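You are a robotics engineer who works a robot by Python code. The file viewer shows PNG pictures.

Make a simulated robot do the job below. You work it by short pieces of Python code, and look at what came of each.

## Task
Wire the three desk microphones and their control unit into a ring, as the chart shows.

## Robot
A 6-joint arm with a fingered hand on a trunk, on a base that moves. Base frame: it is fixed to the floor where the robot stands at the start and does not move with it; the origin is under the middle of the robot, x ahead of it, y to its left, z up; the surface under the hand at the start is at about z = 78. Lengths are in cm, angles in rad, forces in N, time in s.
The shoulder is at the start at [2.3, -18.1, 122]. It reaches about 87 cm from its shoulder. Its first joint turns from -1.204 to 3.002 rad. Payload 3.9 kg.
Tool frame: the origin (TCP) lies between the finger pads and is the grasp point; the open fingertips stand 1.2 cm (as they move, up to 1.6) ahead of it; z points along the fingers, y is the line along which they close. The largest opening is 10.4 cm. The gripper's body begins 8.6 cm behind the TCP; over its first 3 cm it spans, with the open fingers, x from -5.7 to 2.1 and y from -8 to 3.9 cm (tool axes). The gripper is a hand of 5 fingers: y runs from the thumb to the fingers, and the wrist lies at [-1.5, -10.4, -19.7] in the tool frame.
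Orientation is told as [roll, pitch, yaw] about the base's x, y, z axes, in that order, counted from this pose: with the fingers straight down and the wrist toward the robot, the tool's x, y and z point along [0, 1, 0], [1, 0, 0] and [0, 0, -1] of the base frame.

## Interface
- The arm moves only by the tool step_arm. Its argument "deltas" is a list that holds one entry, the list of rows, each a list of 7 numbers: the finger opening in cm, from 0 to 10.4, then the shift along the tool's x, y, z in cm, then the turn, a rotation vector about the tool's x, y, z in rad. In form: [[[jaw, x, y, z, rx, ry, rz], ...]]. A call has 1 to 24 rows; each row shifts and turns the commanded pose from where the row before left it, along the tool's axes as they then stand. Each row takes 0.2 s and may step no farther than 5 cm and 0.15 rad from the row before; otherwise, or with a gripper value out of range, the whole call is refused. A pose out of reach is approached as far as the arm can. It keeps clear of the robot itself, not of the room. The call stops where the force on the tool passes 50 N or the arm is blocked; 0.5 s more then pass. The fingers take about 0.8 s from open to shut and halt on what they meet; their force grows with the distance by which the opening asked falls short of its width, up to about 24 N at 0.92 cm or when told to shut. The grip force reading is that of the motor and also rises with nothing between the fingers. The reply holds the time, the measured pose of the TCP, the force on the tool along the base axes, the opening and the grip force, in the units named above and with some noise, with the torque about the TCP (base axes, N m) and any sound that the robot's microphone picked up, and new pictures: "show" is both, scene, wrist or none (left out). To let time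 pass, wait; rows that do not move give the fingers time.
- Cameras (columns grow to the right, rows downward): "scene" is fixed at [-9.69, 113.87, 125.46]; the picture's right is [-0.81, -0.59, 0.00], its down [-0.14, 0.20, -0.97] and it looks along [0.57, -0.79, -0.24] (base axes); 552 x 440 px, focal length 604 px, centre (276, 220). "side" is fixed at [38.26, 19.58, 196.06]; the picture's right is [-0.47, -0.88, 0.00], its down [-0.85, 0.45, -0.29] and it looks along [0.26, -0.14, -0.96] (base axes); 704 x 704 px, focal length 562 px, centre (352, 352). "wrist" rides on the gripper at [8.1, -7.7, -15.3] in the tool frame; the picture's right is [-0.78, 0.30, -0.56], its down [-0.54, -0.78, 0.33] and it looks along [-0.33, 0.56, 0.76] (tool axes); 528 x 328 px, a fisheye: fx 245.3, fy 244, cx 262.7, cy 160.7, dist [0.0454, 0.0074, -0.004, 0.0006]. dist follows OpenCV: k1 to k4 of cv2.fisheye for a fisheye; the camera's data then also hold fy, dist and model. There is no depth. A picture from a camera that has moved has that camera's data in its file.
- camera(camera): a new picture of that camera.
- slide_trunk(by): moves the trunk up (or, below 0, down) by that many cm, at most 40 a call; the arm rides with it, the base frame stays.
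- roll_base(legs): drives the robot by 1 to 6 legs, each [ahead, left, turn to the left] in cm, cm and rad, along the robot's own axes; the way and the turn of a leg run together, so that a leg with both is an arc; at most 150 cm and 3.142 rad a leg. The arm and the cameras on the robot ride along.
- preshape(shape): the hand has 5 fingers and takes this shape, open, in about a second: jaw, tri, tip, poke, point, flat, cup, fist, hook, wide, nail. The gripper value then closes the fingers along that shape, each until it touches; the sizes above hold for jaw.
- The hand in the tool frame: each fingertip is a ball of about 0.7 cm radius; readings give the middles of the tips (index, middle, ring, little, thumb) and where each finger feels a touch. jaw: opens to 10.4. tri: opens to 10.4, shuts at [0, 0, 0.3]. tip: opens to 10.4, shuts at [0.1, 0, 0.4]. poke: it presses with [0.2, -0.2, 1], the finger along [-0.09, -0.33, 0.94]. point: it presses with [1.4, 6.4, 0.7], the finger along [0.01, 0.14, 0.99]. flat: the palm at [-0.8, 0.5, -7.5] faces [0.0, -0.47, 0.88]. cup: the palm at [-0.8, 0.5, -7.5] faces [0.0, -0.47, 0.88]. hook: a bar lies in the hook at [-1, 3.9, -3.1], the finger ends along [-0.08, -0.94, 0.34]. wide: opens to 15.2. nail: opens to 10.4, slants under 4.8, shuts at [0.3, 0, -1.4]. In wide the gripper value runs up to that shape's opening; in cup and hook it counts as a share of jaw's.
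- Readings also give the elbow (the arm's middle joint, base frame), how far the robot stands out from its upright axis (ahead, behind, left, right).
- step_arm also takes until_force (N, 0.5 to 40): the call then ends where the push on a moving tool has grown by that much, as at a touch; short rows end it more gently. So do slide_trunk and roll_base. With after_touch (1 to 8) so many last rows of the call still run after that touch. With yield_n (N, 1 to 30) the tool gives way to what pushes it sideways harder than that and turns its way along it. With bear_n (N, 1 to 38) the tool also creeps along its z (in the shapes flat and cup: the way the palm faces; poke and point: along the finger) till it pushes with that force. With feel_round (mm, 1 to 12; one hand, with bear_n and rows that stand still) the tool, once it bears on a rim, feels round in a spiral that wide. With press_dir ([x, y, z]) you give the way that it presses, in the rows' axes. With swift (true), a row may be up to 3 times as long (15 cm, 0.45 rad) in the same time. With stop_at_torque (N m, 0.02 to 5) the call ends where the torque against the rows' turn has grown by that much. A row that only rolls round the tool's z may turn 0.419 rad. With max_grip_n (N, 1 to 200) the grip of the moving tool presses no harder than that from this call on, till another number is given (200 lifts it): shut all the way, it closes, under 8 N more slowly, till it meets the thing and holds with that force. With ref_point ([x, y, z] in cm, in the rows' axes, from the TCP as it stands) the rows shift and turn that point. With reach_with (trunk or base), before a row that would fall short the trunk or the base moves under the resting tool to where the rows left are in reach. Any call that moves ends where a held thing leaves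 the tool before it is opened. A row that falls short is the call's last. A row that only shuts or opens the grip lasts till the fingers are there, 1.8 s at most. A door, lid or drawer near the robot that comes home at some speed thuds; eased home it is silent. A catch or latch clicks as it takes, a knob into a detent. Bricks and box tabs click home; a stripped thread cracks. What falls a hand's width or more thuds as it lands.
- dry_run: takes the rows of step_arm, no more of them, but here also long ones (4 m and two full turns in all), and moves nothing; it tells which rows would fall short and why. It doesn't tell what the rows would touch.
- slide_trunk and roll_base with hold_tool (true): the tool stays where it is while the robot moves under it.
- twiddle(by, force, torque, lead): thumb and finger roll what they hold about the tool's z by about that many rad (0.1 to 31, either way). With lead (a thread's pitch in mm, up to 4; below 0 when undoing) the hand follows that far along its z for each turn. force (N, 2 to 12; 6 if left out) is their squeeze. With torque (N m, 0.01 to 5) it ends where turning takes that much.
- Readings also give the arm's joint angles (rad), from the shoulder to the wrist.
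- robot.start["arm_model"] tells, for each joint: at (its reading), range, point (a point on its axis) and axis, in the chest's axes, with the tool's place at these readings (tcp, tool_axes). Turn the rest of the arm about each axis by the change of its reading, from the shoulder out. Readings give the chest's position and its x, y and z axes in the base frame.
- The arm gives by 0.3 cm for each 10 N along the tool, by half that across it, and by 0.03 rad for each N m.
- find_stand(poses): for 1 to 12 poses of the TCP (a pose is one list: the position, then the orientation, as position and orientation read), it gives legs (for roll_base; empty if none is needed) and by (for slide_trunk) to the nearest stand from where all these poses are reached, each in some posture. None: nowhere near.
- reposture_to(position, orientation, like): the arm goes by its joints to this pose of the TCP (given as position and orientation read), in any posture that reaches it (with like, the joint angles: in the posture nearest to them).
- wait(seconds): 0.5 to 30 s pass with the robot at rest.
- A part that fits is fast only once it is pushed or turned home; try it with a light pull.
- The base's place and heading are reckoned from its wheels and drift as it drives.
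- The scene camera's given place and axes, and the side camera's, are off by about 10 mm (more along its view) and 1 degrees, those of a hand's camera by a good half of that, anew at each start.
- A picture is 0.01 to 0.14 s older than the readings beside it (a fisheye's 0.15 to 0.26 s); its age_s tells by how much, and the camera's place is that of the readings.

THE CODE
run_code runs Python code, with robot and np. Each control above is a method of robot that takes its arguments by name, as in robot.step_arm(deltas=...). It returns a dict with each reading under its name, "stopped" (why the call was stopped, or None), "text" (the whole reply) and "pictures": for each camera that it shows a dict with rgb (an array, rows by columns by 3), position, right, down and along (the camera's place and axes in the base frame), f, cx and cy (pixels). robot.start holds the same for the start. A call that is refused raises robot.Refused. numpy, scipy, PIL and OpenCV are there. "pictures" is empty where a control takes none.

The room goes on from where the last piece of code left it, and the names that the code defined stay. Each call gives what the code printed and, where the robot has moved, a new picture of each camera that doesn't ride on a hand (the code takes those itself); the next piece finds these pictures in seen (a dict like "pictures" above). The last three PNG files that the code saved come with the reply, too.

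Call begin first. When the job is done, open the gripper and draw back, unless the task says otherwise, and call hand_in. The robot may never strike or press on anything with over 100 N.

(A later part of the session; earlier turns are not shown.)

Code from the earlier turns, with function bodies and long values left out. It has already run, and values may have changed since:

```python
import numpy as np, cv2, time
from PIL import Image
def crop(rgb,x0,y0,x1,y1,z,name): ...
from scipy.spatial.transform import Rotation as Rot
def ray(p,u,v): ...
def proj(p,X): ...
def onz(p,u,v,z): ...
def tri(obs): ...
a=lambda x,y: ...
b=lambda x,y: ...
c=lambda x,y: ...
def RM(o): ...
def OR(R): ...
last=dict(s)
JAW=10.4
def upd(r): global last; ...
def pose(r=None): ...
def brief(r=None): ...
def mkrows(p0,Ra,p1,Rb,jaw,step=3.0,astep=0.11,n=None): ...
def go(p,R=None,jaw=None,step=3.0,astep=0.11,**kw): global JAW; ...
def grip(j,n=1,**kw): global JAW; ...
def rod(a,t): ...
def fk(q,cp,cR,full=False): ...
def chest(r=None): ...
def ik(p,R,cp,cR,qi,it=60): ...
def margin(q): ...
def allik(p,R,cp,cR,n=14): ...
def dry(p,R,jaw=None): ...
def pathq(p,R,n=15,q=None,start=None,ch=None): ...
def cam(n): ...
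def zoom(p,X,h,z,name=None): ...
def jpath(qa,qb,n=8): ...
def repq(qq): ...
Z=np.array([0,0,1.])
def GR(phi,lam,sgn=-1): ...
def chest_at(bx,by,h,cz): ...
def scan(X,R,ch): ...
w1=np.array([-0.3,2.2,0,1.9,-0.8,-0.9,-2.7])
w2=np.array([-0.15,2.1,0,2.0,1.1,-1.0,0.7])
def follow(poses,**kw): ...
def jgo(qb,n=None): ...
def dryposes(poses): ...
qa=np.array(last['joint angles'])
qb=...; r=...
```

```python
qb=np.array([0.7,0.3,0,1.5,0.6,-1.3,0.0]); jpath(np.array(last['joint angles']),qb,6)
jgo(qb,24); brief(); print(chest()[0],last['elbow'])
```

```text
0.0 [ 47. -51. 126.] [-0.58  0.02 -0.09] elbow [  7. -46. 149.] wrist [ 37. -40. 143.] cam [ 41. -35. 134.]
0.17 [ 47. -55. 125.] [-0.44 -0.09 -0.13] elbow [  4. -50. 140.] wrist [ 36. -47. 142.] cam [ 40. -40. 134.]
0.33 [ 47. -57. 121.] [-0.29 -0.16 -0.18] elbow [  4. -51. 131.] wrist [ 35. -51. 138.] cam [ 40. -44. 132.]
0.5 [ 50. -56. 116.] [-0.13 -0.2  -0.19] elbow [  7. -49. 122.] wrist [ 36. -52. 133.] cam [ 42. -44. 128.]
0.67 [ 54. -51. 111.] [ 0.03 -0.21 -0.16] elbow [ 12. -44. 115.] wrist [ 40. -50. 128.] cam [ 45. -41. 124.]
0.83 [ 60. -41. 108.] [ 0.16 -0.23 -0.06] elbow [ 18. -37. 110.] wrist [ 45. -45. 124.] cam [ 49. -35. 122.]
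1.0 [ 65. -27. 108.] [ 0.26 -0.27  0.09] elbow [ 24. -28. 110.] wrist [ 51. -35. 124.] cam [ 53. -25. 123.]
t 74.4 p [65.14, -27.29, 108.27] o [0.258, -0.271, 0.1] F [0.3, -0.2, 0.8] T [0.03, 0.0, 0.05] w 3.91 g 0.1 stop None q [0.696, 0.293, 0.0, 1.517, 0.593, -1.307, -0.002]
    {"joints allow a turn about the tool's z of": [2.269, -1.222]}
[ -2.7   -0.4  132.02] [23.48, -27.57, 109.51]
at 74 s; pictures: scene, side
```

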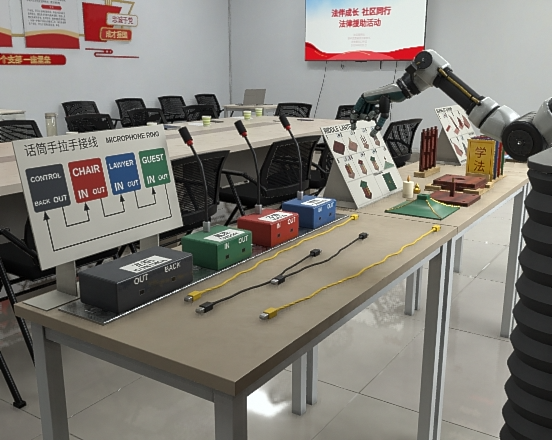

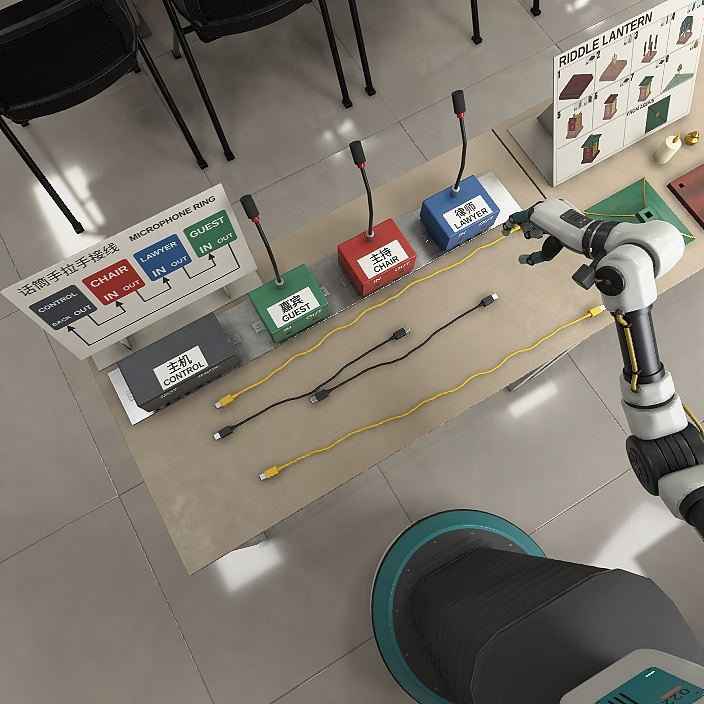

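```python
import pickle
def avgcam(n,k=3):
    ps=[cam(n) for i in range(k)]
    p=dict(ps[-1]); p['rgb']=np.mean([x['rgb'].astype(np.float32) for x in ps],0).round().astype(np.uint8)
    for key in('position','right','down','along'): p[key]=np.mean([x[key] for x in ps],0)
    return p
def still(n=3):
    rs=[upd(robot.wait(seconds=0.5)) for i in range(n)]
    return np.mean([r['position'] for r in rs],0),Rot.from_matrix([RM(r['orientation']) for r in rs]).mean().as_matrix(),rs
p,R,rs=still(6)
for r in rs: print(r['position'],r['orientation'],r['contact_force'],r.get('mean force'),r['joint angles'])
for i in range(3):
    w=cam('wrist'); print(w['position'],w['right'],R.T@(w['position']-p),R.T@w['right'],R.T@w['down'],R.T@w['along'])
cands=[([62,-30,96],[0,-0.3,0]),([66,-33,90],[0,-0.5,0]),([66,-33,90],[0,-0.4,0.7]),([62,-25,92],[0.3,-0.3,1.2]),([64,-12,90],[0.3,-0.3,1.0]),([64,-15,90],[0.2,-0.6,0.5]),([60,-5,95],[0.4,-0.5,0.8]),([58,5,95],[0.5,-0.5,0.9]),([55,-20,88],[0,-0.1,0.2]),([60,-35,90],[0,-0.3,-0.6]),([60,-35,88],[0.2,-0.8,-0.5]),([56,-40,90],[0,0,0])]
st=pose();q=np.array(last['joint angles'])
for X,o in cands:
    res=pathq(X,o,start=st,q=q); print(X,o,res)
    if res[0]: st=(np.array(X,float),RM(o)); q=res[2]
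```

```text
[65.14, -27.26, 108.28] [0.26, -0.271, 0.1] [-0.2, -0.1, 0.8] [0.15, 0.16, 0.17] [0.695, 0.293, 0.0, 1.517, 0.593, -1.307, -0.002]
[65.14, -27.26, 108.27] [0.26, -0.271, 0.1] [0.6, -0.2, 0.1] [0.16, -0.03, -0.11] [0.695, 0.293, 0.0, 1.517, 0.593, -1.307, -0.002]
[65.14, -27.27, 108.27] [0.26, -0.271, 0.1] [-0.4, -0.2, 0.0] [0.42, 0.05, 0.02] [0.695, 0.295, 0.0, 1.517, 0.593, -1.307, -0.002]
[65.14, -27.27, 108.27] [0.26, -0.271, 0.1] [0.6, -0.1, 0.8] [0.08, 0.0, 0.47] [0.695, 0.295, 0.0, 1.517, 0.593, -1.307, -0.002]
[65.14, -27.27, 108.27] [0.26, -0.271, 0.1] [-0.2, -0.1, -0.2] [-0.3, 0.3, -0.06] [0.695, 0.295, 0.0, 1.517, 0.593, -1.307, -0.002]
[65.14, -27.27, 108.27] [0.26, -0.271, 0.1] [0.2, 0.0, 0.0] [0.18, 0.08, 0.27] [0.695, 0.293, 0.0, 1.517, 0.593, -1.307, -0.002]
[ 52.95 -24.67 122.64] [ 0.282 -0.87   0.405] [  8.049  -7.59  -15.472] [-0.777  0.295 -0.556] [-0.533 -0.778  0.332] [-0.335  0.554  0.762]
[ 52.95 -24.67 122.64] [ 0.282 -0.87   0.405] [  8.049  -7.59  -15.472] [-0.777  0.295 -0.556] [-0.533 -0.778  0.332] [-0.335  0.554  0.762]
[ 52.95 -24.67 122.64] [ 0.282 -0.87   0.405] [  8.049  -7.59  -15.472] [-0.777  0.295 -0.556] [-0.533 -0.778  0.332] [-0.335  0.554  0.762]
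[62, -30, 96] [0, -0.3, 0] (True, np.float64(0.6), array([ 0.41,  0.2 ,  0.  ,  1.53,  0.2 , -1.  , -0.01]))
[66, -33, 90] [0, -0.5, 0] (True, np.float64(0.6), array([ 0.44,  0.22,  0.  ,  1.2 ,  0.36, -0.5 , -0.17]))
[66, -33, 90] [0, -0.4, 0.7] (np.False_, np.float64(0.45), array([ 0.93,  0.4 ,  0.  ,  0.49,  1.28, -1.07, -1.41]))
[62, -25, 92] [0.3, -0.3, 1.2] (np.False_, np.float64(0.27), array([ 1.12,  0.28,  0.  ,  0.31,  1.05, -1.68, -1.48]))
[64, -12, 90] [0.3, -0.3, 1.0] (np.False_, np.float64(0.24), array([ 1.1 ,  0.11,  0.  ,  0.28,  1.06, -1.31, -1.3 ]))
[64, -15, 90] [0.2, -0.6, 0.5] (True, np.float64(0.57), array([ 0.48,  0.17,  0.  ,  1.21,  1.17, -0.83, -0.92]))
[60, -5, 95] [0.4, -0.5, 0.8] (True, np.float64(0.47), array([ 0.63,  0.06,  0.  ,  1.17,  1.16, -1.29, -0.83]))
[58, 5, 95] [0.5, -0.5, 0.9] (True, np.float64(0.3), array([ 0.69, -0.1 ,  0.  ,  1.03,  1.11, -1.34, -0.86]))
[55, -20, 88] [0, -0.1, 0.2] (True, np.float64(0.31), array([ 0.28, -0.01,  0.  ,  1.6 ,  0.14, -1.15, -0.21]))
[60, -35, 90] [0, -0.3, -0.6] (True, np.float64(0.4), array([ 0.38,  0.09,  0.  ,  1.28, -0.51, -0.89,  0.77]))
[60, -35, 88] [0.2, -0.8, -0.5] (True, np.float64(0.43), array([ 0.18,  0.32,  0.  ,  1.06, -2.06, -0.26,  2.57]))
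[56, -40, 90] [0, 0, 0] (True, np.float64(0.62), array([ 0.42,  0.43,  0.  ,  1.38,  0.45, -1.16, -0.09]))
at 77 s; pictures: scene, side
```

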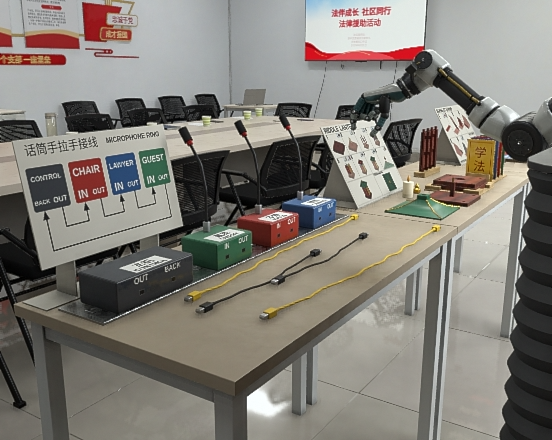

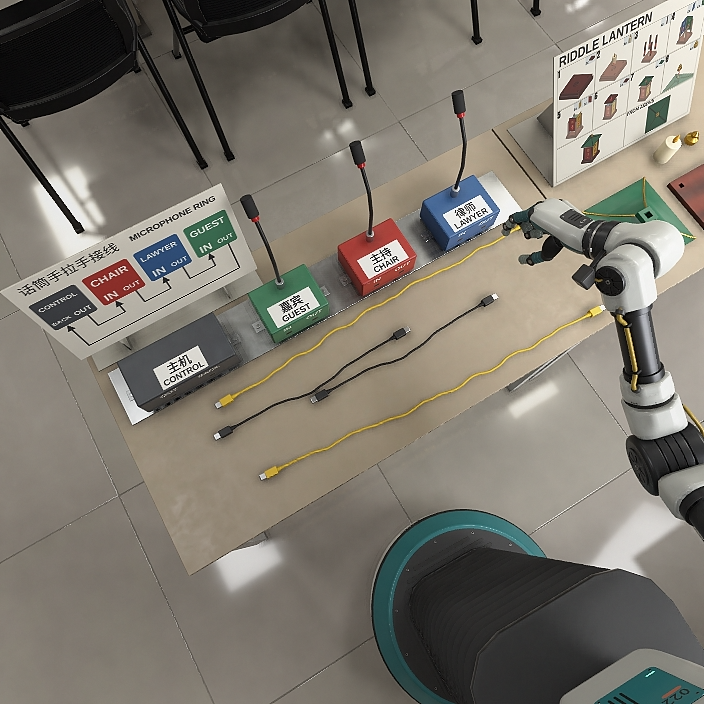

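```python
VIEWS=[]
def snap(tag='',k=3):
    r=upd(robot.wait(seconds=0.5)); w=avgcam('wrist',k); w['read']={a:b for a,b in r.items() if a not in('pictures','text')}; w['tag']=tag; w['stand']=STAND; VIEWS.append(w); return w
STAND=0
def sheet(ims,cols,name):
    h,w=ims[0].shape[:2]; rows=(len(ims)+cols-1)//cols; S=np.zeros((rows*h,cols*w,3),np.uint8)
    for i,im in enumerate(ims): S[i//cols*h:i//cols*h+h,i%cols*w:i%cols*w+w]=im
    Image.fromarray(S).save(name)
def safe(X,o,**kw):
    ok,m,q=pathq(X,o)
    if not ok or m<0.08: print('skip',X,o,ok,m,q); return False
    r=go(X,o,**kw); return not r['stopped']
snap()
for X,o in [([62,-30,96],[0,-0.3,0]),([66,-33,90],[0,-0.5,0]),([60,-28,90],[0.1,-0.5,0.6]),([64,-15,90],[0.2,-0.6,0.5]),([60,-5,95],[0.4,-0.5,0.8]),([58,5,95],[0.5,-0.5,0.9]),([52,-5,95],[0.2,0,1.2]),([55,-20,88],[0,-0.1,0.2]),([60,-35,90],[0,-0.3,-0.6]),([62,-38,92],[0.1,-0.5,-0.3]),([56,-40,90],[0,0,0])]:
    if safe(X,o): snap(); brief()
sheet([v['rgb'] for v in VIEWS],3,'a.png')
```

```text
t 80.5 p [62.09, -30.02, 96.18] o [0.0, -0.298, -0.004] F [-0.3, -0.7, 0.2] T [-0.01, 0.0, 0.0] w 3.91 g 0.2 stop None q [0.422, 0.187, 0.0, 1.538, 0.183, -1.011, -0.002]
    {'mean force': [-0.18, -0.13, 0.4]}
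t 82.3 p [66.08, -33.02, 90.16] o [0.003, -0.501, -0.005] F [0.5, -0.7, -0.5] T [-0.01, -0.02, -0.01] w 3.91 g 0.1 stop None q [0.438, 0.216, 0.0, 1.208, 0.34, -0.504, -0.155]
    {'mean force': [-0.07, 0.03, -0.4]}
t 84.4 p [59.79, -28.01, 89.71] o [0.102, -0.496, 0.606] F [0.8, -0.7, 0.6] T [0.0, 0.02, 0.01] w 3.91 g 0.0 stop None q [0.436, 0.435, 0.0, 1.236, 1.342, -0.981, -0.991]
    {'mean force': [0.12, -0.07, 0.25]}
t 86.5 p [64.02, -14.97, 89.94] o [0.193, -0.604, 0.5] F [-0.9, 0.1, -0.8] T [0.01, 0.0, 0.03] w 3.91 g 0.0 stop None q [0.476, 0.157, 0.0, 1.218, 1.148, -0.829, -0.915]
    {'mean force': [-0.12, -0.04, 0.37]}
t 88.4 p [60.14, -5.25, 95.16] o [0.403, -0.497, 0.8] F [0.7, -0.7, -0.5] T [0.01, 0.02, -0.02] w 3.91 g 0.0 stop None q [0.627, 0.063, 0.0, 1.183, 1.154, -1.295, -0.817]
    {'mean force': [0.12, 0.07, -0.22]}
t 90.3 p [57.79, 5.09, 95.08] o [0.5, -0.505, 0.898] F [-1.5, -0.6, 0.2] T [0.0, 0.02, -0.02] w 3.91 g 0.1 stop None q [0.675, -0.11, 0.0, 1.066, 1.096, -1.339, -0.846]
    {'mean force': [0.35, 0.06, -0.24]}
t 92.5 p [52.2, -4.87, 95.11] o [0.204, -0.003, 1.199] F [0.9, 0.2, -0.4] T [0.01, 0.02, -0.01] w 3.91 g 0.0 stop None q [0.635, -0.152, 0.0, 1.382, 0.557, -1.829, -0.852]
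    {'mean force': [0.08, -0.04, 0.06]}
t 95.5 p [55.0, -19.96, 87.97] o [-0.007, -0.101, 0.206] F [0.3, 0.0, -0.9] T [0.01, 0.01, -0.01] w 3.91 g 0.0 stop None q [0.283, -0.014, 0.0, 1.606, 0.131, -1.148, -0.216]
    {'mean force': [-0.33, -0.13, -0.33]}
t 98.2 p [60.17, -35.18, 89.96] o [-0.001, -0.293, -0.6] F [-0.2, 0.7, -0.7] T [0.02, 0.0, -0.03] w 3.91 g 0.0 stop None q [0.387, 0.093, 0.0, 1.285, -0.508, -0.906, 0.757]
    {'mean force': [0.18, 0.28, 0.0]}
t 99.9 p [61.66, -37.99, 92.07] o [0.105, -0.503, -0.303] F [0.1, -0.1, -0.3] T [0.02, -0.01, -0.01] w 3.91 g 0.0 stop None q [0.291, 0.276, 0.0, 1.374, -0.021, -0.539, 0.412]
    {'mean force': [0.08, 0.26, 0.12]}
t 102.1 p [56.03, -40.17, 89.89] o [-0.004, -0.003, -0.002] F [0.0, 0.2, 0.2] T [0.02, -0.01, 0.0] w 3.91 g 0.0 stop None q [0.415, 0.415, 0.0, 1.389, 0.433, -1.168, -0.079]
    {'mean force': [0.31, 0.02, 0.19]}
at 102 s; pictures: scene, side, a.png
```

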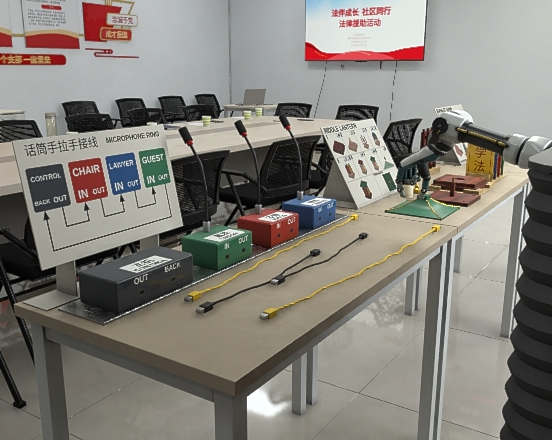

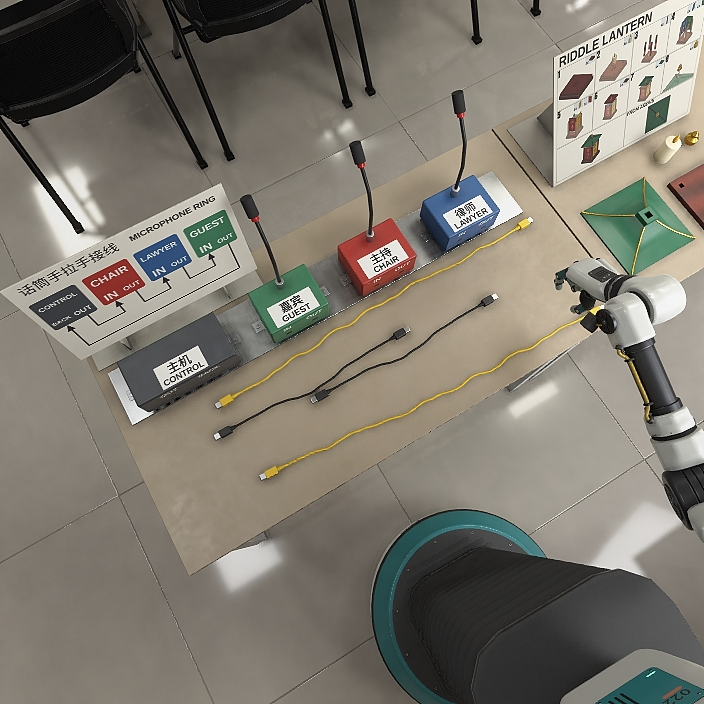

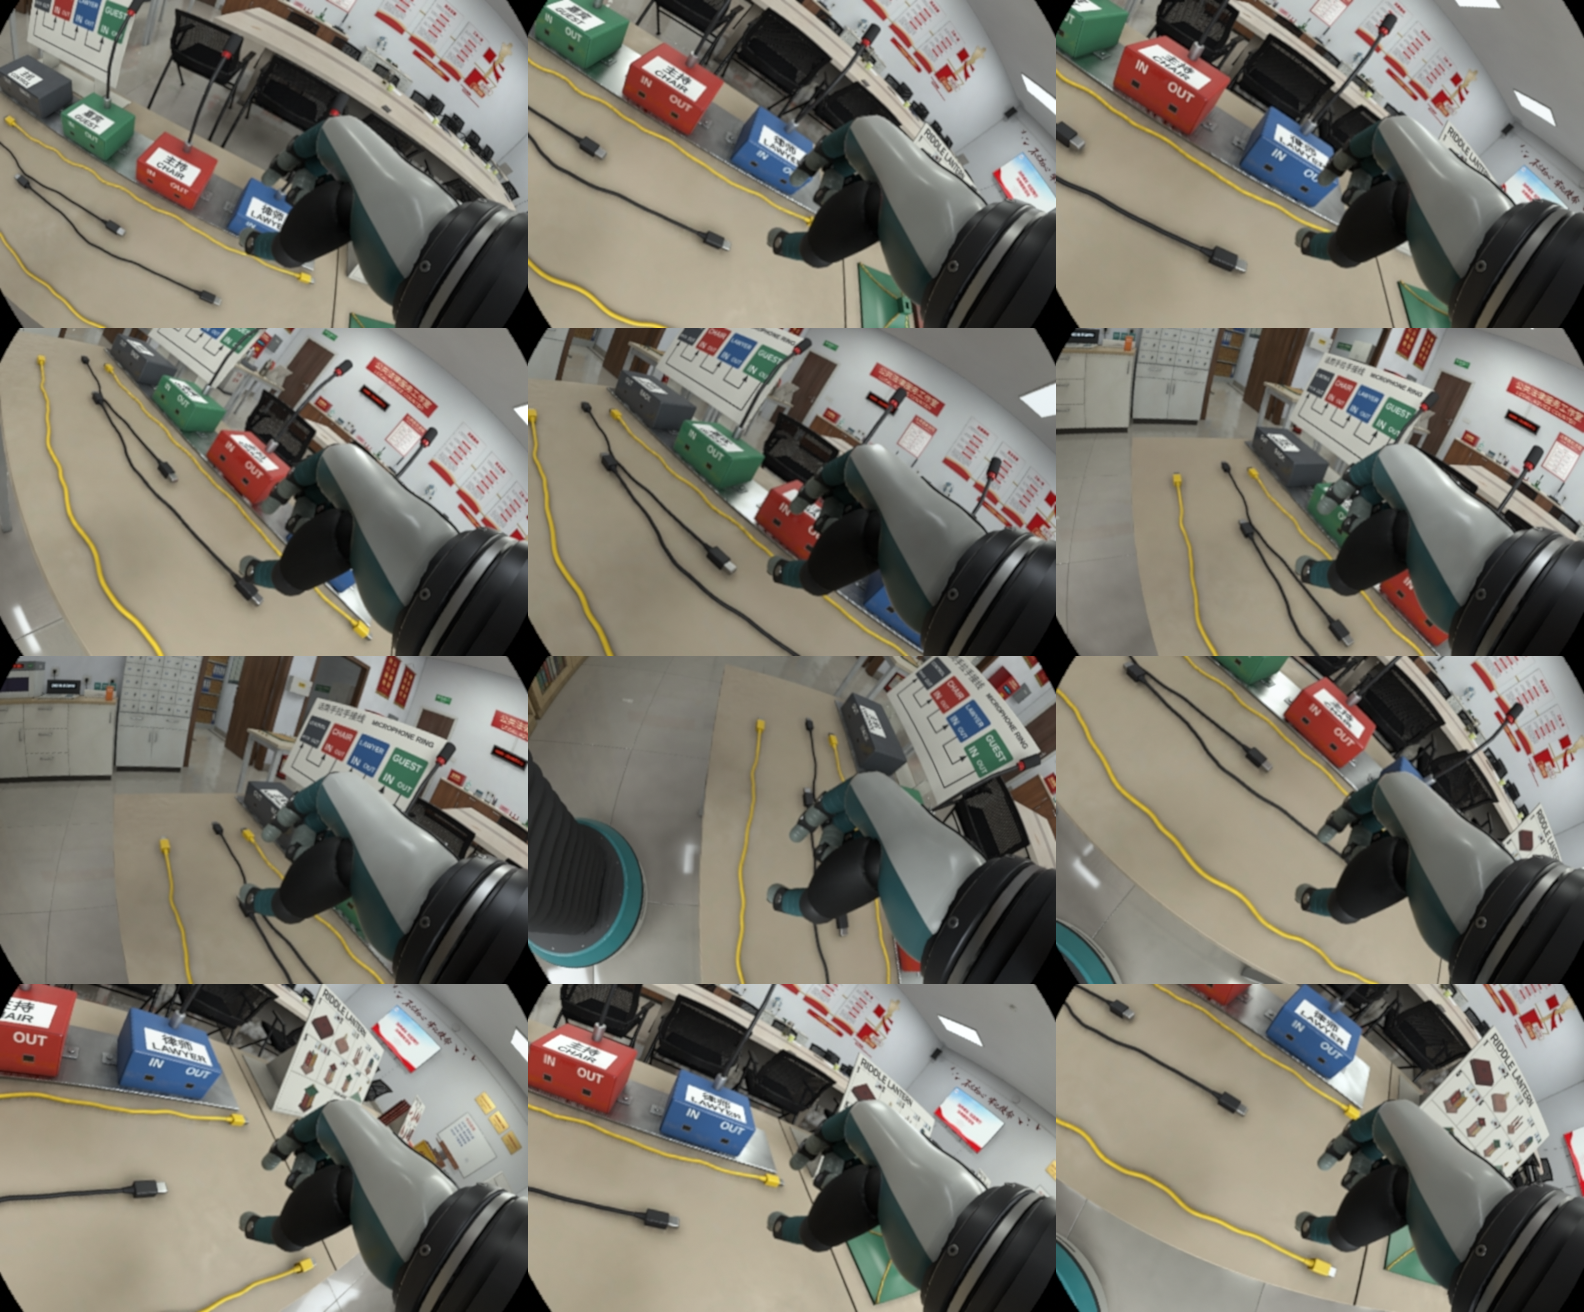

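```python
for X,o in [([60,-42,91],[0,-0.2,-1.0]),([62,-40,91],[0,0,-1.4]),([66,-38,94],[-0.3,-0.2,-0.9]),([62,-33,88],[-0.2,-0.1,-0.4]),([66,-32,87],[0,-0.35,-0.1]),([65,-25,88],[0,-0.5,0.0]),([60,-25,102],[0,-0.3,0.3]),([55,-30,100],[-0.3,0,0.3])]:
    if safe(X,o): snap(); brief()
sheet([v['rgb'] for v in VIEWS[12:]],3,'a.png')
HM=np.full((328,528),255,np.uint8)
cv2.fillPoly(HM,[np.array([[255,175],[262,150],[300,118],[330,108],[365,110],[420,150],[465,190],[527,200],[527,327],[385,327],[345,275],[320,255],[290,275],[235,265],[232,225],[262,215]])],0)
yy,xx=np.mgrid[:328,:528]; HM[np.hypot(xx-262.7,yy-160.7)>275]=0
sift=cv2.SIFT_create(nfeatures=3000,contrastThreshold=0.02)
def feats(v):
    if 'kp' not in v:
        g=cv2.cvtColor(v['rgb'],cv2.COLOR_RGB2GRAY)
        sf=cv2.SIFT_create(nfeatures=3000,contrastThreshold=0.02,enable_precise_upscale=True)
        kp,de=sf.detectAndCompute(g,HM); v['kp']=np.array([k.pt for k in kp]); v['ks']=np.array([k.size for k in kp]); de=np.sqrt(de/de.sum(1,keepdims=True)); v['de']=de
    return v['kp'],v['de']
print(cv2.__version__,[len(feats(v)[0]) for v in VIEWS])
```

```text
t 105.0 p [60.2, -41.85, 91.03] o [-0.003, -0.2, -0.996] F [0.5, -0.6, -0.2] T [0.0, 0.01, -0.03] w 3.91 g 0.0 stop None q [0.574, 0.154, 0.0, 1.037, -0.593, -1.129, 1.072]
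    {'mean force': [0.12, -0.11, 0.0]}
t 107.0 p [61.94, -40.01, 90.98] o [-0.001, 0.001, -1.4] F [-0.2, 0.1, 0.3] T [0.0, -0.01, 0.01] w 3.91 g 0.1 stop None q [0.916, 0.108, 0.0, 0.52, -0.581, -1.302, 1.44]
    {'mean force': [0.18, 0.4, -0.09]}
t 110.3 p [65.84, -37.86, 93.97] o [-0.299, -0.197, -0.904] F [0.8, -0.3, 0.1] T [-0.01, 0.0, 0.01] w 3.91 g 0.1 stop None q [1.016, 0.035, 0.0, 0.295, -0.92, -1.101, 1.157]
    {'mean force': [-0.33, 0.31, -0.37]}
t 112.7 p [62.1, -33.25, 87.99] o [-0.206, -0.104, -0.398] F [-0.6, -1.4, 0.4] T [0.0, 0.02, 0.01] w 3.91 g 0.0 stop None q [0.567, 0.044, 0.0, 1.038, -0.468, -0.988, 0.463]
    {'mean force': [-0.64, 0.05, -0.02]}
t 114.8 p [66.0, -32.05, 86.96] o [0.004, -0.354, -0.103] F [-0.5, -0.2, 0.4] T [-0.04, 0.0, 0.0] w 3.91 g 0.0 stop None q [0.503, 0.147, 0.0, 1.068, 0.084, -0.572, 0.056]
    {'mean force': [0.36, -0.08, 0.22]}
t 116.2 p [64.9, -24.93, 88.27] o [-0.001, -0.491, -0.004] F [-0.3, 0.5, 0.1] T [-0.03, -0.02, -0.03] w 3.91 g 0.1 stop None q [0.377, 0.042, 0.0, 1.25, 0.059, -0.483, -0.023]
    {'mean force': [-0.2, 0.32, -0.27]}
t 118.3 p [59.89, -25.0, 101.73] o [0.0, -0.303, 0.304] F [-0.2, 0.4, -0.4] T [0.02, 0.01, 0.0] w 3.91 g 0.0 stop None q [0.442, 0.222, 0.0, 1.74, 0.463, -1.246, -0.227]
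    {'mean force': [0.3, 0.44, -0.08]}
t 120.1 p [55.13, -30.01, 100.08] o [-0.297, -0.002, 0.3] F [0.8, -0.4, 0.1] T [0.0, -0.02, -0.04] w 3.91 g 0.0 stop None q [0.436, 0.147, 0.0, 1.773, 0.094, -1.499, -0.382]
    {'mean force': [0.32, 0.02, 0.36]}
4.12.0 [949, 896, 910, 857, 825, 909, 770, 537, 677, 832, 948, 727, 820, 678, 641, 671, 817, 821, 819, 748]
at 120 s; pictures: scene, side, a.png
```

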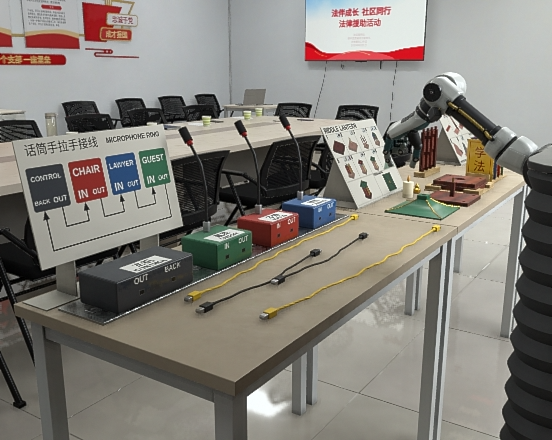

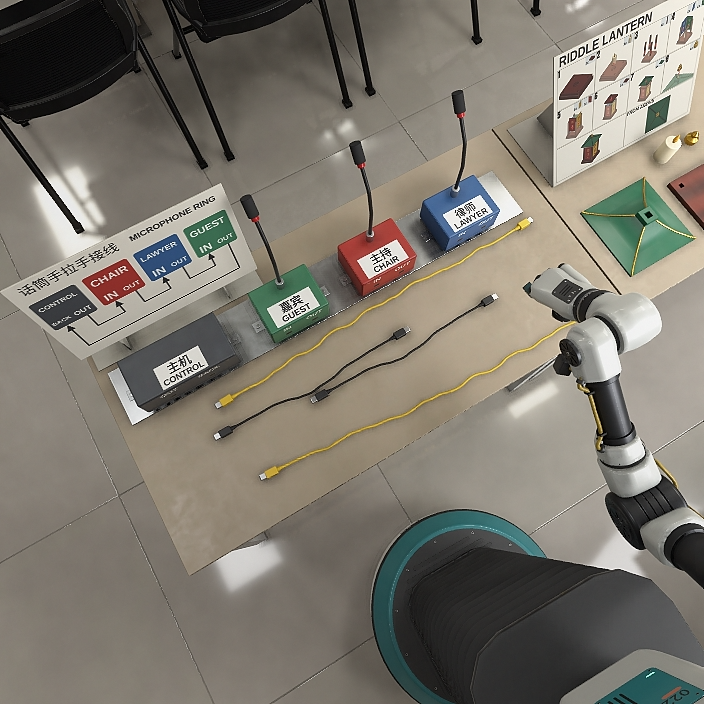

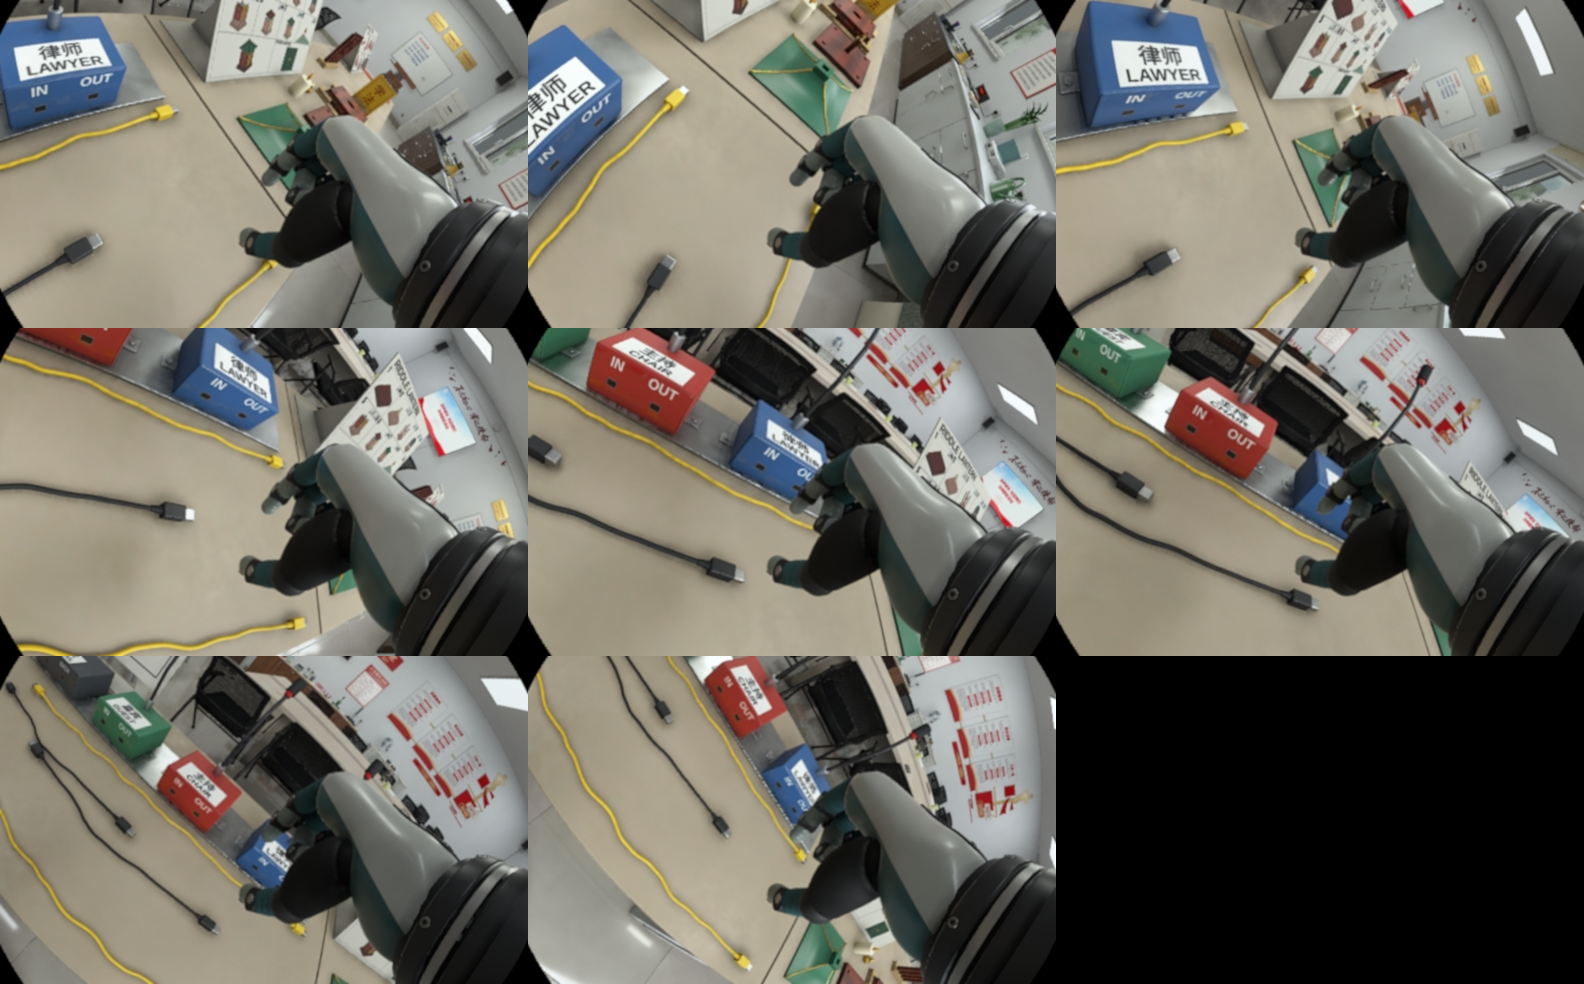

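```python
from scipy.sparse import lil_matrix
KD=np.array(VIEWS[0]['dist'])
def unproj(uv,K=(245.3,244.,262.7,160.7)):
    uv=np.asarray(uv,float); xd=(uv[...,0]-K[2])/K[0]; yd=(uv[...,1]-K[3])/K[1]; td=np.hypot(xd,yd); t=td.copy(); k=KD
    for i in range(10):
        t2=t*t; t=t-(t*(1+k[0]*t2+k[1]*t2**2+k[2]*t2**3+k[3]*t2**4)-td)/(1+3*k[0]*t2+5*k[1]*t2**2+7*k[2]*t2**3+9*k[3]*t2**4)
    sc=np.sin(t)/np.maximum(td,1e-9); return np.stack([xd*sc,yd*sc,np.cos(t)],-1)
def fproj(d,K=(245.3,244.,262.7,160.7)):
    r=np.hypot(d[...,0],d[...,1]); t=np.arctan2(r,d[...,2]); t2=t*t;k=KD; sc=t*(1+k[0]*t2+k[1]*t2**2+k[2]*t2**3+k[3]*t2**4)/np.maximum(r,1e-12)
    return np.stack([K[2]+K[0]*d[...,0]*sc,K[3]+K[1]*d[...,1]*sc],-1)
def CR(v):
    M=np.stack([v['right'],v['down'],v['along']],1); U,_,Vt=np.linalg.svd(M); return U@Vt
def match(a,b,ratio=0.8):
    ka,da=feats(a);kb,db=feats(b); D=2-2*da@db.T
    i=np.arange(len(da)); o=np.argsort(D,1)[:,:2]; j=o[:,0]
    ok=(D[i,j]<ratio**2*D[i,o[:,1]])&(np.argmin(D,0)[j]==i)
    return i[ok],j[ok]
def tracks(V,Ps,Rs,thr):
    par={}
    def find(x):
        while par.setdefault(x,x)!=x: x=par[x]
        return x
    for a in range(len(V)):
        for b in range(a+1,len(V)):
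            i,j=match(V[a],V[b])
            if len(i)<5: continue
            ra=unproj(V[a]['kp'][i])@Rs[a].T; rb=unproj(V[b]['kp'][j])@Rs[b].T; t=Ps[b]-Ps[a]
            n=np.cross(t,ra); n/=np.linalg.norm(n,axis=1,keepdims=True); e=np.abs((n*rb).sum(1))
            for ii,jj in zip(i[e<thr],j[e<thr]): par[find((a,ii))]=find((b,jj))
    G={}
    for x in list(par): G.setdefault(find(x),[]).append(x)
    out=[]
    for g in G.values():
        if len(g)>=3 and len({x[0] for x in g})==len(g):
            A=np.zeros((3,3));bb=np.zeros(3)
            ds=[Rs[a]@unproj(V[a]['kp'][i]) for a,i in g]
            for (a,i),d in zip(g,ds): M=np.eye(3)-np.outer(d,d);A+=M;bb+=M@Ps[a]
            best=None
            a0=g[0][0]
            for dep in (15,20,25,30,36,43,50,60,75,100,130,180,250,400,700):
                X=Ps[a0]+ds[0]*dep; e=max(np.linalg.norm((X-Ps[a])/np.linalg.norm(X-Ps[a])-d) for (a,i),d in zip(g,ds))
                if best is None or e<best[0]: best=(e,X)
            X=np.linalg.solve(A+1e-9*np.eye(3),bb); e=max(np.linalg.norm((X-Ps[a])/np.linalg.norm(X-Ps[a])-d) for (a,i),d in zip(g,ds))
            if e<best[0]: best=(e,X)
            if best[0]<thr*1.5: out.append((g,best[1]))
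    return out
V=VIEWS[:20]; Ps=np.array([v['position'] for v in V]); Rs=np.array([CR(v) for v in V])
T=tracks(V,Ps,Rs,0.025); print(len(T),sum(len(g) for g,_ in T))
def ba(V,T,fitK=False,sp=0.03,sr=0.001,it=25,x0=None):
    Ps=np.array([v['position'] for v in V]); Rs=np.array([CR(v) for v in V]); nv=len(V)
    vi=np.array([a for g,_ in T for a,i in g]); ti=np.array([k for k,(g,_) in enumerate(T) for a in g]); uv=np.array([V[a]['kp'][i] for g,_ in T for a,i in g])
    X=np.array([x for _,x in T]); ng=10; nc=ng+6*nv; c=np.zeros(nc) if x0 is None else x0.copy(); K0=np.array([245.3,244.,262.7,160.7])
    def poses(c):
        d=c[ng:].reshape(nv,6); R=Rs@Rot.from_rotvec(c[3:6]).as_matrix()@Rot.from_rotvec(d[:,3:]).as_matrix(); P=Ps+Rs@c[:3]+d[:,:3]; return P,R
    def res(c,X):
        P,R=poses(c); return fproj(np.einsum('nij,ni->nj',R[vi],X[ti]-P[vi]),K0+c[6:10])-uv
    pw=np.r_[[1/1.]*3,[1/.02]*3,[1/2. if fitK else 1e3]*4,np.tile([1/sp]*3+[1/sr]*3,nv)]; n=len(vi); lam=1e-3
    def cost(c,X): return np.log1p((res(c,X)**2).sum(1)/0.5**2).sum()*0.5**2/0.35**2+((c*pw)**2).sum()
    for k in range(it):
        r=res(c,X); w=1/(1+(r**2).sum(1)/0.5**2)/0.35**2
        Jc=np.zeros((n,2,nc))
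        for j in range(ng):
            d=np.zeros(nc); d[j]=1e-5; Jc[:,:,j]=(res(c+d,X)-r)/1e-5
        for j in range(6):
            d=np.zeros(nc); d[ng+j::6]=1e-5; Jc[np.arange(n),:,ng+6*vi+j]=(res(c+d,X)-r)/1e-5
        Jp=np.stack([(res(c,X+1e-4*np.eye(3)[j])-r)/1e-4 for j in range(3)],2)
        Hpp=np.zeros((len(X),3,3)); np.add.at(Hpp,ti,np.einsum('n,nai,naj->nij',w,Jp,Jp)); gp=np.zeros((len(X),3)); np.add.at(gp,ti,np.einsum('n,nai,na->ni',w,Jp,r))
        Hcp=np.zeros((len(X),nc,3)); np.add.at(Hcp,ti,np.einsum('n,nai,naj->nij',w,Jc,Jp))
        J2=(Jc*np.sqrt(w)[:,None,None]).reshape(-1,nc); Hcc=J2.T@J2+np.diag(pw**2); gc=J2.T@(r*np.sqrt(w)[:,None]).ravel()+pw**2*c
        c0=cost(c,X)
        for tr in range(8):
            Hi=np.linalg.inv(Hpp+lam*Hpp*np.eye(3)*0.01+1e-5*np.eye(3)); Wm=Hcp@Hi
            Sx=Hcc-np.einsum('pij,pkj->ik',Wm,Hcp,optimize=True); dc=-np.linalg.solve(Sx,gc-np.einsum('pij,pj->i',Wm,gp)); dX=-np.einsum('pij,pj->pi',Hi,gp+np.einsum('pij,i->pj',Hcp,dc))
            if cost(c+dc,X+dX)<c0: c=c+dc;X=X+dX;lam/=3;break
            lam*=8
    r=res(c,X); e=np.linalg.norm(r,axis=1); sd=np.sqrt(np.diag(np.linalg.inv(Sx)))
    print('cost',round(cost(c,X)),'median',np.median(e).round(3),'t',c[:3],'r',c[3:6]*1000,'K',c[6:10],'sd',sd[:3],sd[3:6]*1000,sd[6:10]); print(' per view rms',c[ng:].reshape(nv,6).std(0)*[1,1,1,1e3,1e3,1e3])
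    return c,X,poses(c),e,vi,ti
t0=time.time(); c1,X1,(P1,R1),e,vi,ti=ba(V,T); print(time.time()-t0)
T2=tracks(V,P1,R1,0.006); print(len(T2))
c2,X2,(P2,R2),e,vi,ti=ba(V,T2,x0=c1); c3,X3,(P3,R3),e,vi,ti=ba(V,T2,True,x0=c1); _=ba(V,T2,True,0.15,0.004,x0=c1)
```

```text
1042 4697
cost 4261 median 0.169 t [ 0.025  0.131 -0.556] r [3.529 5.748 1.094] K [-0.  0. -0. -0.] sd [0.031 0.027 0.024] [0.651 0.62  0.483] [0.001 0.001 0.001 0.001]
 per view rms [0.032 0.042 0.039 0.906 0.868 1.003]
3.135087013244629
1056
cost 2878 median 0.16 t [ 0.02   0.146 -0.553] r [3.521 5.72  1.118] K [-0.  0. -0. -0.] sd [0.031 0.027 0.024] [0.646 0.616 0.481] [0.001 0.001 0.001 0.001]
 per view rms [0.034 0.043 0.039 0.885 0.899 1.014]
cost 2827 median 0.158 t [-0.078  0.055 -0.545] r [ 7.536  0.036 -0.537] K [ 0.109 -0.029 -1.773 -1.422] sd [0.036 0.03  0.026] [0.928 1.248 0.552] [0.107 0.123 0.355 0.261]
 per view rms [0.026 0.042 0.035 0.945 0.804 1.043]
cost 2662 median 0.155 t [-0.033  0.07  -0.552] r [ 7.159  1.103 -0.507] K [ 0.118  0.034 -1.423 -1.41 ] sd [0.111 0.103 0.083] [2.39  2.452 1.843] [0.164 0.174 0.443 0.375]
 per view rms [0.052 0.057 0.059 1.13  0.904 1.15 ]
at 120 s; pictures: none, as the robot has not moved
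```

```python
HE=c3[:10].copy(); KK=np.array([245.3,244.,262.7,160.7])+HE[6:10]
def mkcam(v,P,R):
    return dict(rgb=v['rgb'],position=P,right=R[:,0],down=R[:,1],along=R[:,2],f=KK[0],fy=KK[1],cx=KK[2],cy=KK[3],dist=KD,model='fisheye')
CV=[mkcam(v,P,R) for v,P,R in zip(V,P3,R3)]
c3,X3,(P3,R3),e,vi,ti=ba(V,T2,True,x0=c3)
cnt=np.bincount(ti); em=np.array([e[ti==k].max() for k in range(len(X3))])
m=(X3[:,0]>45)&(X3[:,0]<92)&(abs(X3[:,1])<55)&(X3[:,2]>74)&(X3[:,2]<92)&(cnt>=4)&(em<0.8)
Q=X3[m]; o=np.argsort(Q[:,1])
for x,n in zip(Q[o],cnt[m][o]): print(x.round(2),n,end=' | ')
```

```text
cost 2831 median 0.158 t [-0.077  0.056 -0.546] r [ 7.508  0.045 -0.515] K [ 0.105 -0.023 -1.769 -1.404] sd [0.036 0.03  0.026] [0.926 1.247 0.552] [0.107 0.123 0.355 0.261]
 per view rms [0.026 0.042 0.035 0.944 0.804 1.043]
[ 77.44 -49.46  78.59] 6 | [ 52.18 -47.91  79.  ] 4 | [ 77.4  -46.37  78.95] 4 | [ 78.36 -46.12  79.01] 7 | [ 80.85 -39.04  83.49] 4 | [ 80.75 -38.56  83.2 ] 4 | [ 82.62 -38.28  85.18] 5 | [ 80.83 -38.23  84.14] 4 | [ 85.17 -38.13  84.94] 7 | [ 81.78 -37.89  85.17] 5 | [ 80.84 -37.81  84.47] 4 | [ 80.8  -37.67  81.15] 5 | [ 80.76 -37.56  83.43] 4 | [ 80.76 -37.22  83.83] 5 | [ 80.88 -37.06  84.5 ] 5 | [ 80.76 -36.46  83.85] 4 | [ 80.76 -36.46  83.85] 4 | [ 83.56 -36.42  85.21] 6 | [ 83.45 -35.32  85.25] 8 | [ 82.38 -35.25  85.22] 5 | [ 82.37 -35.25  85.24] 9 | [ 81.75 -34.64  85.18] 10 | [ 81.87 -34.05  85.32] 9 | [ 89.25 -34.04  87.86] 5 | [ 83.24 -34.    85.39] 6 | [ 80.6  -33.86  83.97] 8 | [ 81.57 -33.63  85.15] 9 | [ 83.05 -33.31  85.25] 4 | [ 85.89 -32.88  85.21] 8 | [ 80.58 -32.4   83.68] 7 | [ 84.72 -32.25  85.15] 4 | [ 82.39 -32.    85.17] 7 | [ 80.53 -31.98  84.24] 8 | [ 80.64 -31.9   83.42] 9 | [ 83.58 -31.87  85.14] 4 | [ 80.53 -31.87  83.49] 7 | [ 81.08 -31.51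  84.62] 4 | [ 80.43 -31.28  81.2 ] 6 | [ 80.47 -31.2   84.27] 9 | [ 80.48 -30.9   83.05] 7 | [ 80.65 -30.89  84.5 ] 4 | [ 84.01 -30.6   85.12] 8 | [ 80.54 -30.6   84.18] 7 | [ 80.49 -30.58  83.47] 7 | [ 82.53 -30.49  85.09] 6 | [ 82.45 -30.47  85.13] 7 | [ 81.41 -29.76  85.36] 9 | [ 65.04 -29.12  78.05] 6 | [ 65.31 -28.66  78.73] 4 | [ 80.49 -28.21  84.86] 5 | [ 81.07 -27.72  84.24] 4 | [ 85.82 -26.09  78.66] 4 | [ 86.98 -25.45  78.36] 6 | [ 84.52 -21.31  78.93] 4 | [ 85.12 -20.27  78.85] 6 | [ 84.17 -18.19  84.36] 4 | [ 79.79 -17.15  84.29] 9 | [ 79.84 -17.14  84.27] 7 | [ 79.84 -17.11  83.5 ] 9 | [ 79.81 -16.71  83.93] 5 | [ 79.81 -16.71  83.93] 5 | [ 79.63 -16.36  84.32] 5 | [ 79.83 -16.29  84.19] 7 | [ 82.95 -16.21  85.21] 8 | [ 79.99 -16.2   83.38] 4 | [ 79.74 -16.19  83.52] 4 | [ 80.1  -15.94  84.72] 5 | [ 79.83 -15.87  83.78] 6 | [ 80.8  -15.83  85.24] 5 | [ 79.78 -15.55  83.44] 5 | [ 79.77 -15.49  84.26] 5 | [ 79.76 -15.23  83.87] 10 | [ 79.88 -15.16  83.13] 5 | [ 81.68 -15.06  85.13] 5 | [ 82.66 -14.86  85.22] 9 | [ 80.79 -14.79  85.12] 9 | [ 79.72 -14.52  83.84] 6 | [ 81.44 -14.42  85.2 ] 4 | [ 83.74 -14.33  85.26] 4 | [ 84.09 -14.23  85.05] 5 | [ 80.82 -14.13  85.03] 6 | [ 79.62 -14.1   84.14] 6 | [ 81.09 -13.53  84.9 ] 5 | [ 82.53 -13.47  85.21] 6 | [ 82.61 -13.43  85.16] 5 | [ 82.63 -13.41  85.13] 9 | [ 84.99 -13.27  85.16] 7 | [ 80.72 -12.95  85.08] 9 | [ 81.67 -12.89  85.04] 6 | [ 82.11 -12.24  85.11] 7 | [ 83.74 -12.15  84.99] 7 | [ 79.49 -11.95  84.33] 6 | [ 81.28 -11.86  85.17] 7 | [ 80.64 -11.56  85.13] 8 | [ 84.51 -11.55  85.36] 6 | [ 82.07 -11.39  85.16] 9 | [ 82.09 -11.38  85.13] 4 | [ 81.41 -11.11  85.17] 7 | [ 80.52 -10.86  85.11] 5 | [ 79.52 -10.52  83.86] 8 | [ 84.93 -10.36  85.13] 7 | [79.57 -9.94 83.53] 5 | [79.65 -9.91 83.42] 9 | [78.58 -9.81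 81.17] 4 | [68.34 -9.77 79.01] 7 | [82.5  -9.61 85.13] 7 | [79.32 -9.5  83.06] 4 | [79.51 -9.35 81.12] 4 | [79.5  -9.34 81.12] 4 | [79.48 -9.27 84.24] 5 | [79.33 -8.92 83.08] 6 | [79.45 -8.63 84.25] 7 | [79.52 -8.6  83.41] 5 | [79.29 -8.18 83.86] 6 | [67.61 -6.87 78.74] 8 | [79.63  2.91 84.89] 4 | [79.62  7.14 85.17] 4 | [63.74 12.38 78.5 ] 4 | [53.96 26.83 78.69] 5 | [54.   28.66 79.16] 4 | [72.07 30.91 79.06] 6 | [77.48 31.76 82.87] 5 | [91.89 49.   89.23] 4 |
at 120 s; pictures: none, as the robot has not moved
```

```python
mf=(Q[:,2]>82.8)&(Q[:,2]<84.4)&(abs(Q[:,0]-(79.1-0.045*Q[:,1]))<0.2)
co=np.polyfit(Q[mf,1],Q[mf,0],1); print(co,mf.sum())
TH=np.arctan(-co[0]); N=np.array([np.cos(TH),np.sin(TH),0]); L=np.array([-np.sin(TH),np.cos(TH),0]); O=np.array([co[1],0,0.])
def Wp(u,v,z): return O+u*N+v*L+z*Z
def toW(X): d=np.asarray(X)-O; return np.stack([d@N,d@L,d@Z],-1)
def rect(c,o,ex,ey,w,h,sc):
    jj,ii=np.meshgrid((np.arange(int(w*sc))+.5)/sc,(np.arange(int(h*sc))+.5)/sc)
    X=o+jj[...,None]*ex+ii[...,None]*ey; uv=proj(c,X).astype(np.float32)
    return cv2.remap(c['rgb'],uv[...,0],uv[...,1],cv2.INTER_CUBIC)
def face(c,v0,v1,sc=30,z0=77,z1=86,u=0,grid=True):
    im=rect(c,Wp(u,v0,z1),-L,-Z,v0-v1,z1-z0,sc).copy()
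    if grid:
        for v in range(int(np.ceil(v1)),int(v0)+1):
            x=int((v0-v)*sc); cv2.line(im,(x,0),(x,8),(255,255,0),1)
            if v%2==0: cv2.putText(im,str(v),(x-10,20),0,0.4,(255,255,0),1)
        for z in range(int(z0)+1,int(z1)): y=int((z1-z)*sc); cv2.line(im,(0,y),(8,y),(255,255,0),1); cv2.putText(im,str(z),(10,y+4),0,0.4,(255,255,0),1)
    return im
sheet([face(CV[i],-4,-42,36) for i in (1,9,10,16)],1,'a.png')
def top(c,X,d,z,w=8,h=4,sc=60):
    d=np.array(d,float);e=np.cross(d,Z); return rect(c,np.array([X[0],X[1],z])-d*w/2-e*h/2,d,e,w,h,sc)
sheet([top(CV[i],[65.1,-29],[0,-1,0],79.0) for i in (2,9,10,12,13,14,15,16,17)],3,'b.png')
for i in (2,9,10,12,13,14,15,16,17): print(i,CV[i]['position'])
```

```text
[-0.047 79.034] 41
2 [ 51.564 -24.719  99.899]
9 [ 54.789 -21.493 102.625]
10 [ 49.492 -27.078 102.551]
12 [ 61.193 -28.145 104.763]
13 [ 68.834 -30.707 106.618]
14 [ 69.374 -22.097 104.621]
15 [ 57.867 -19.084 100.754]
16 [ 54.009 -22.432  98.903]
17 [ 50.496 -16.659  98.183]
at 120 s; pictures: a.png, b.png
```

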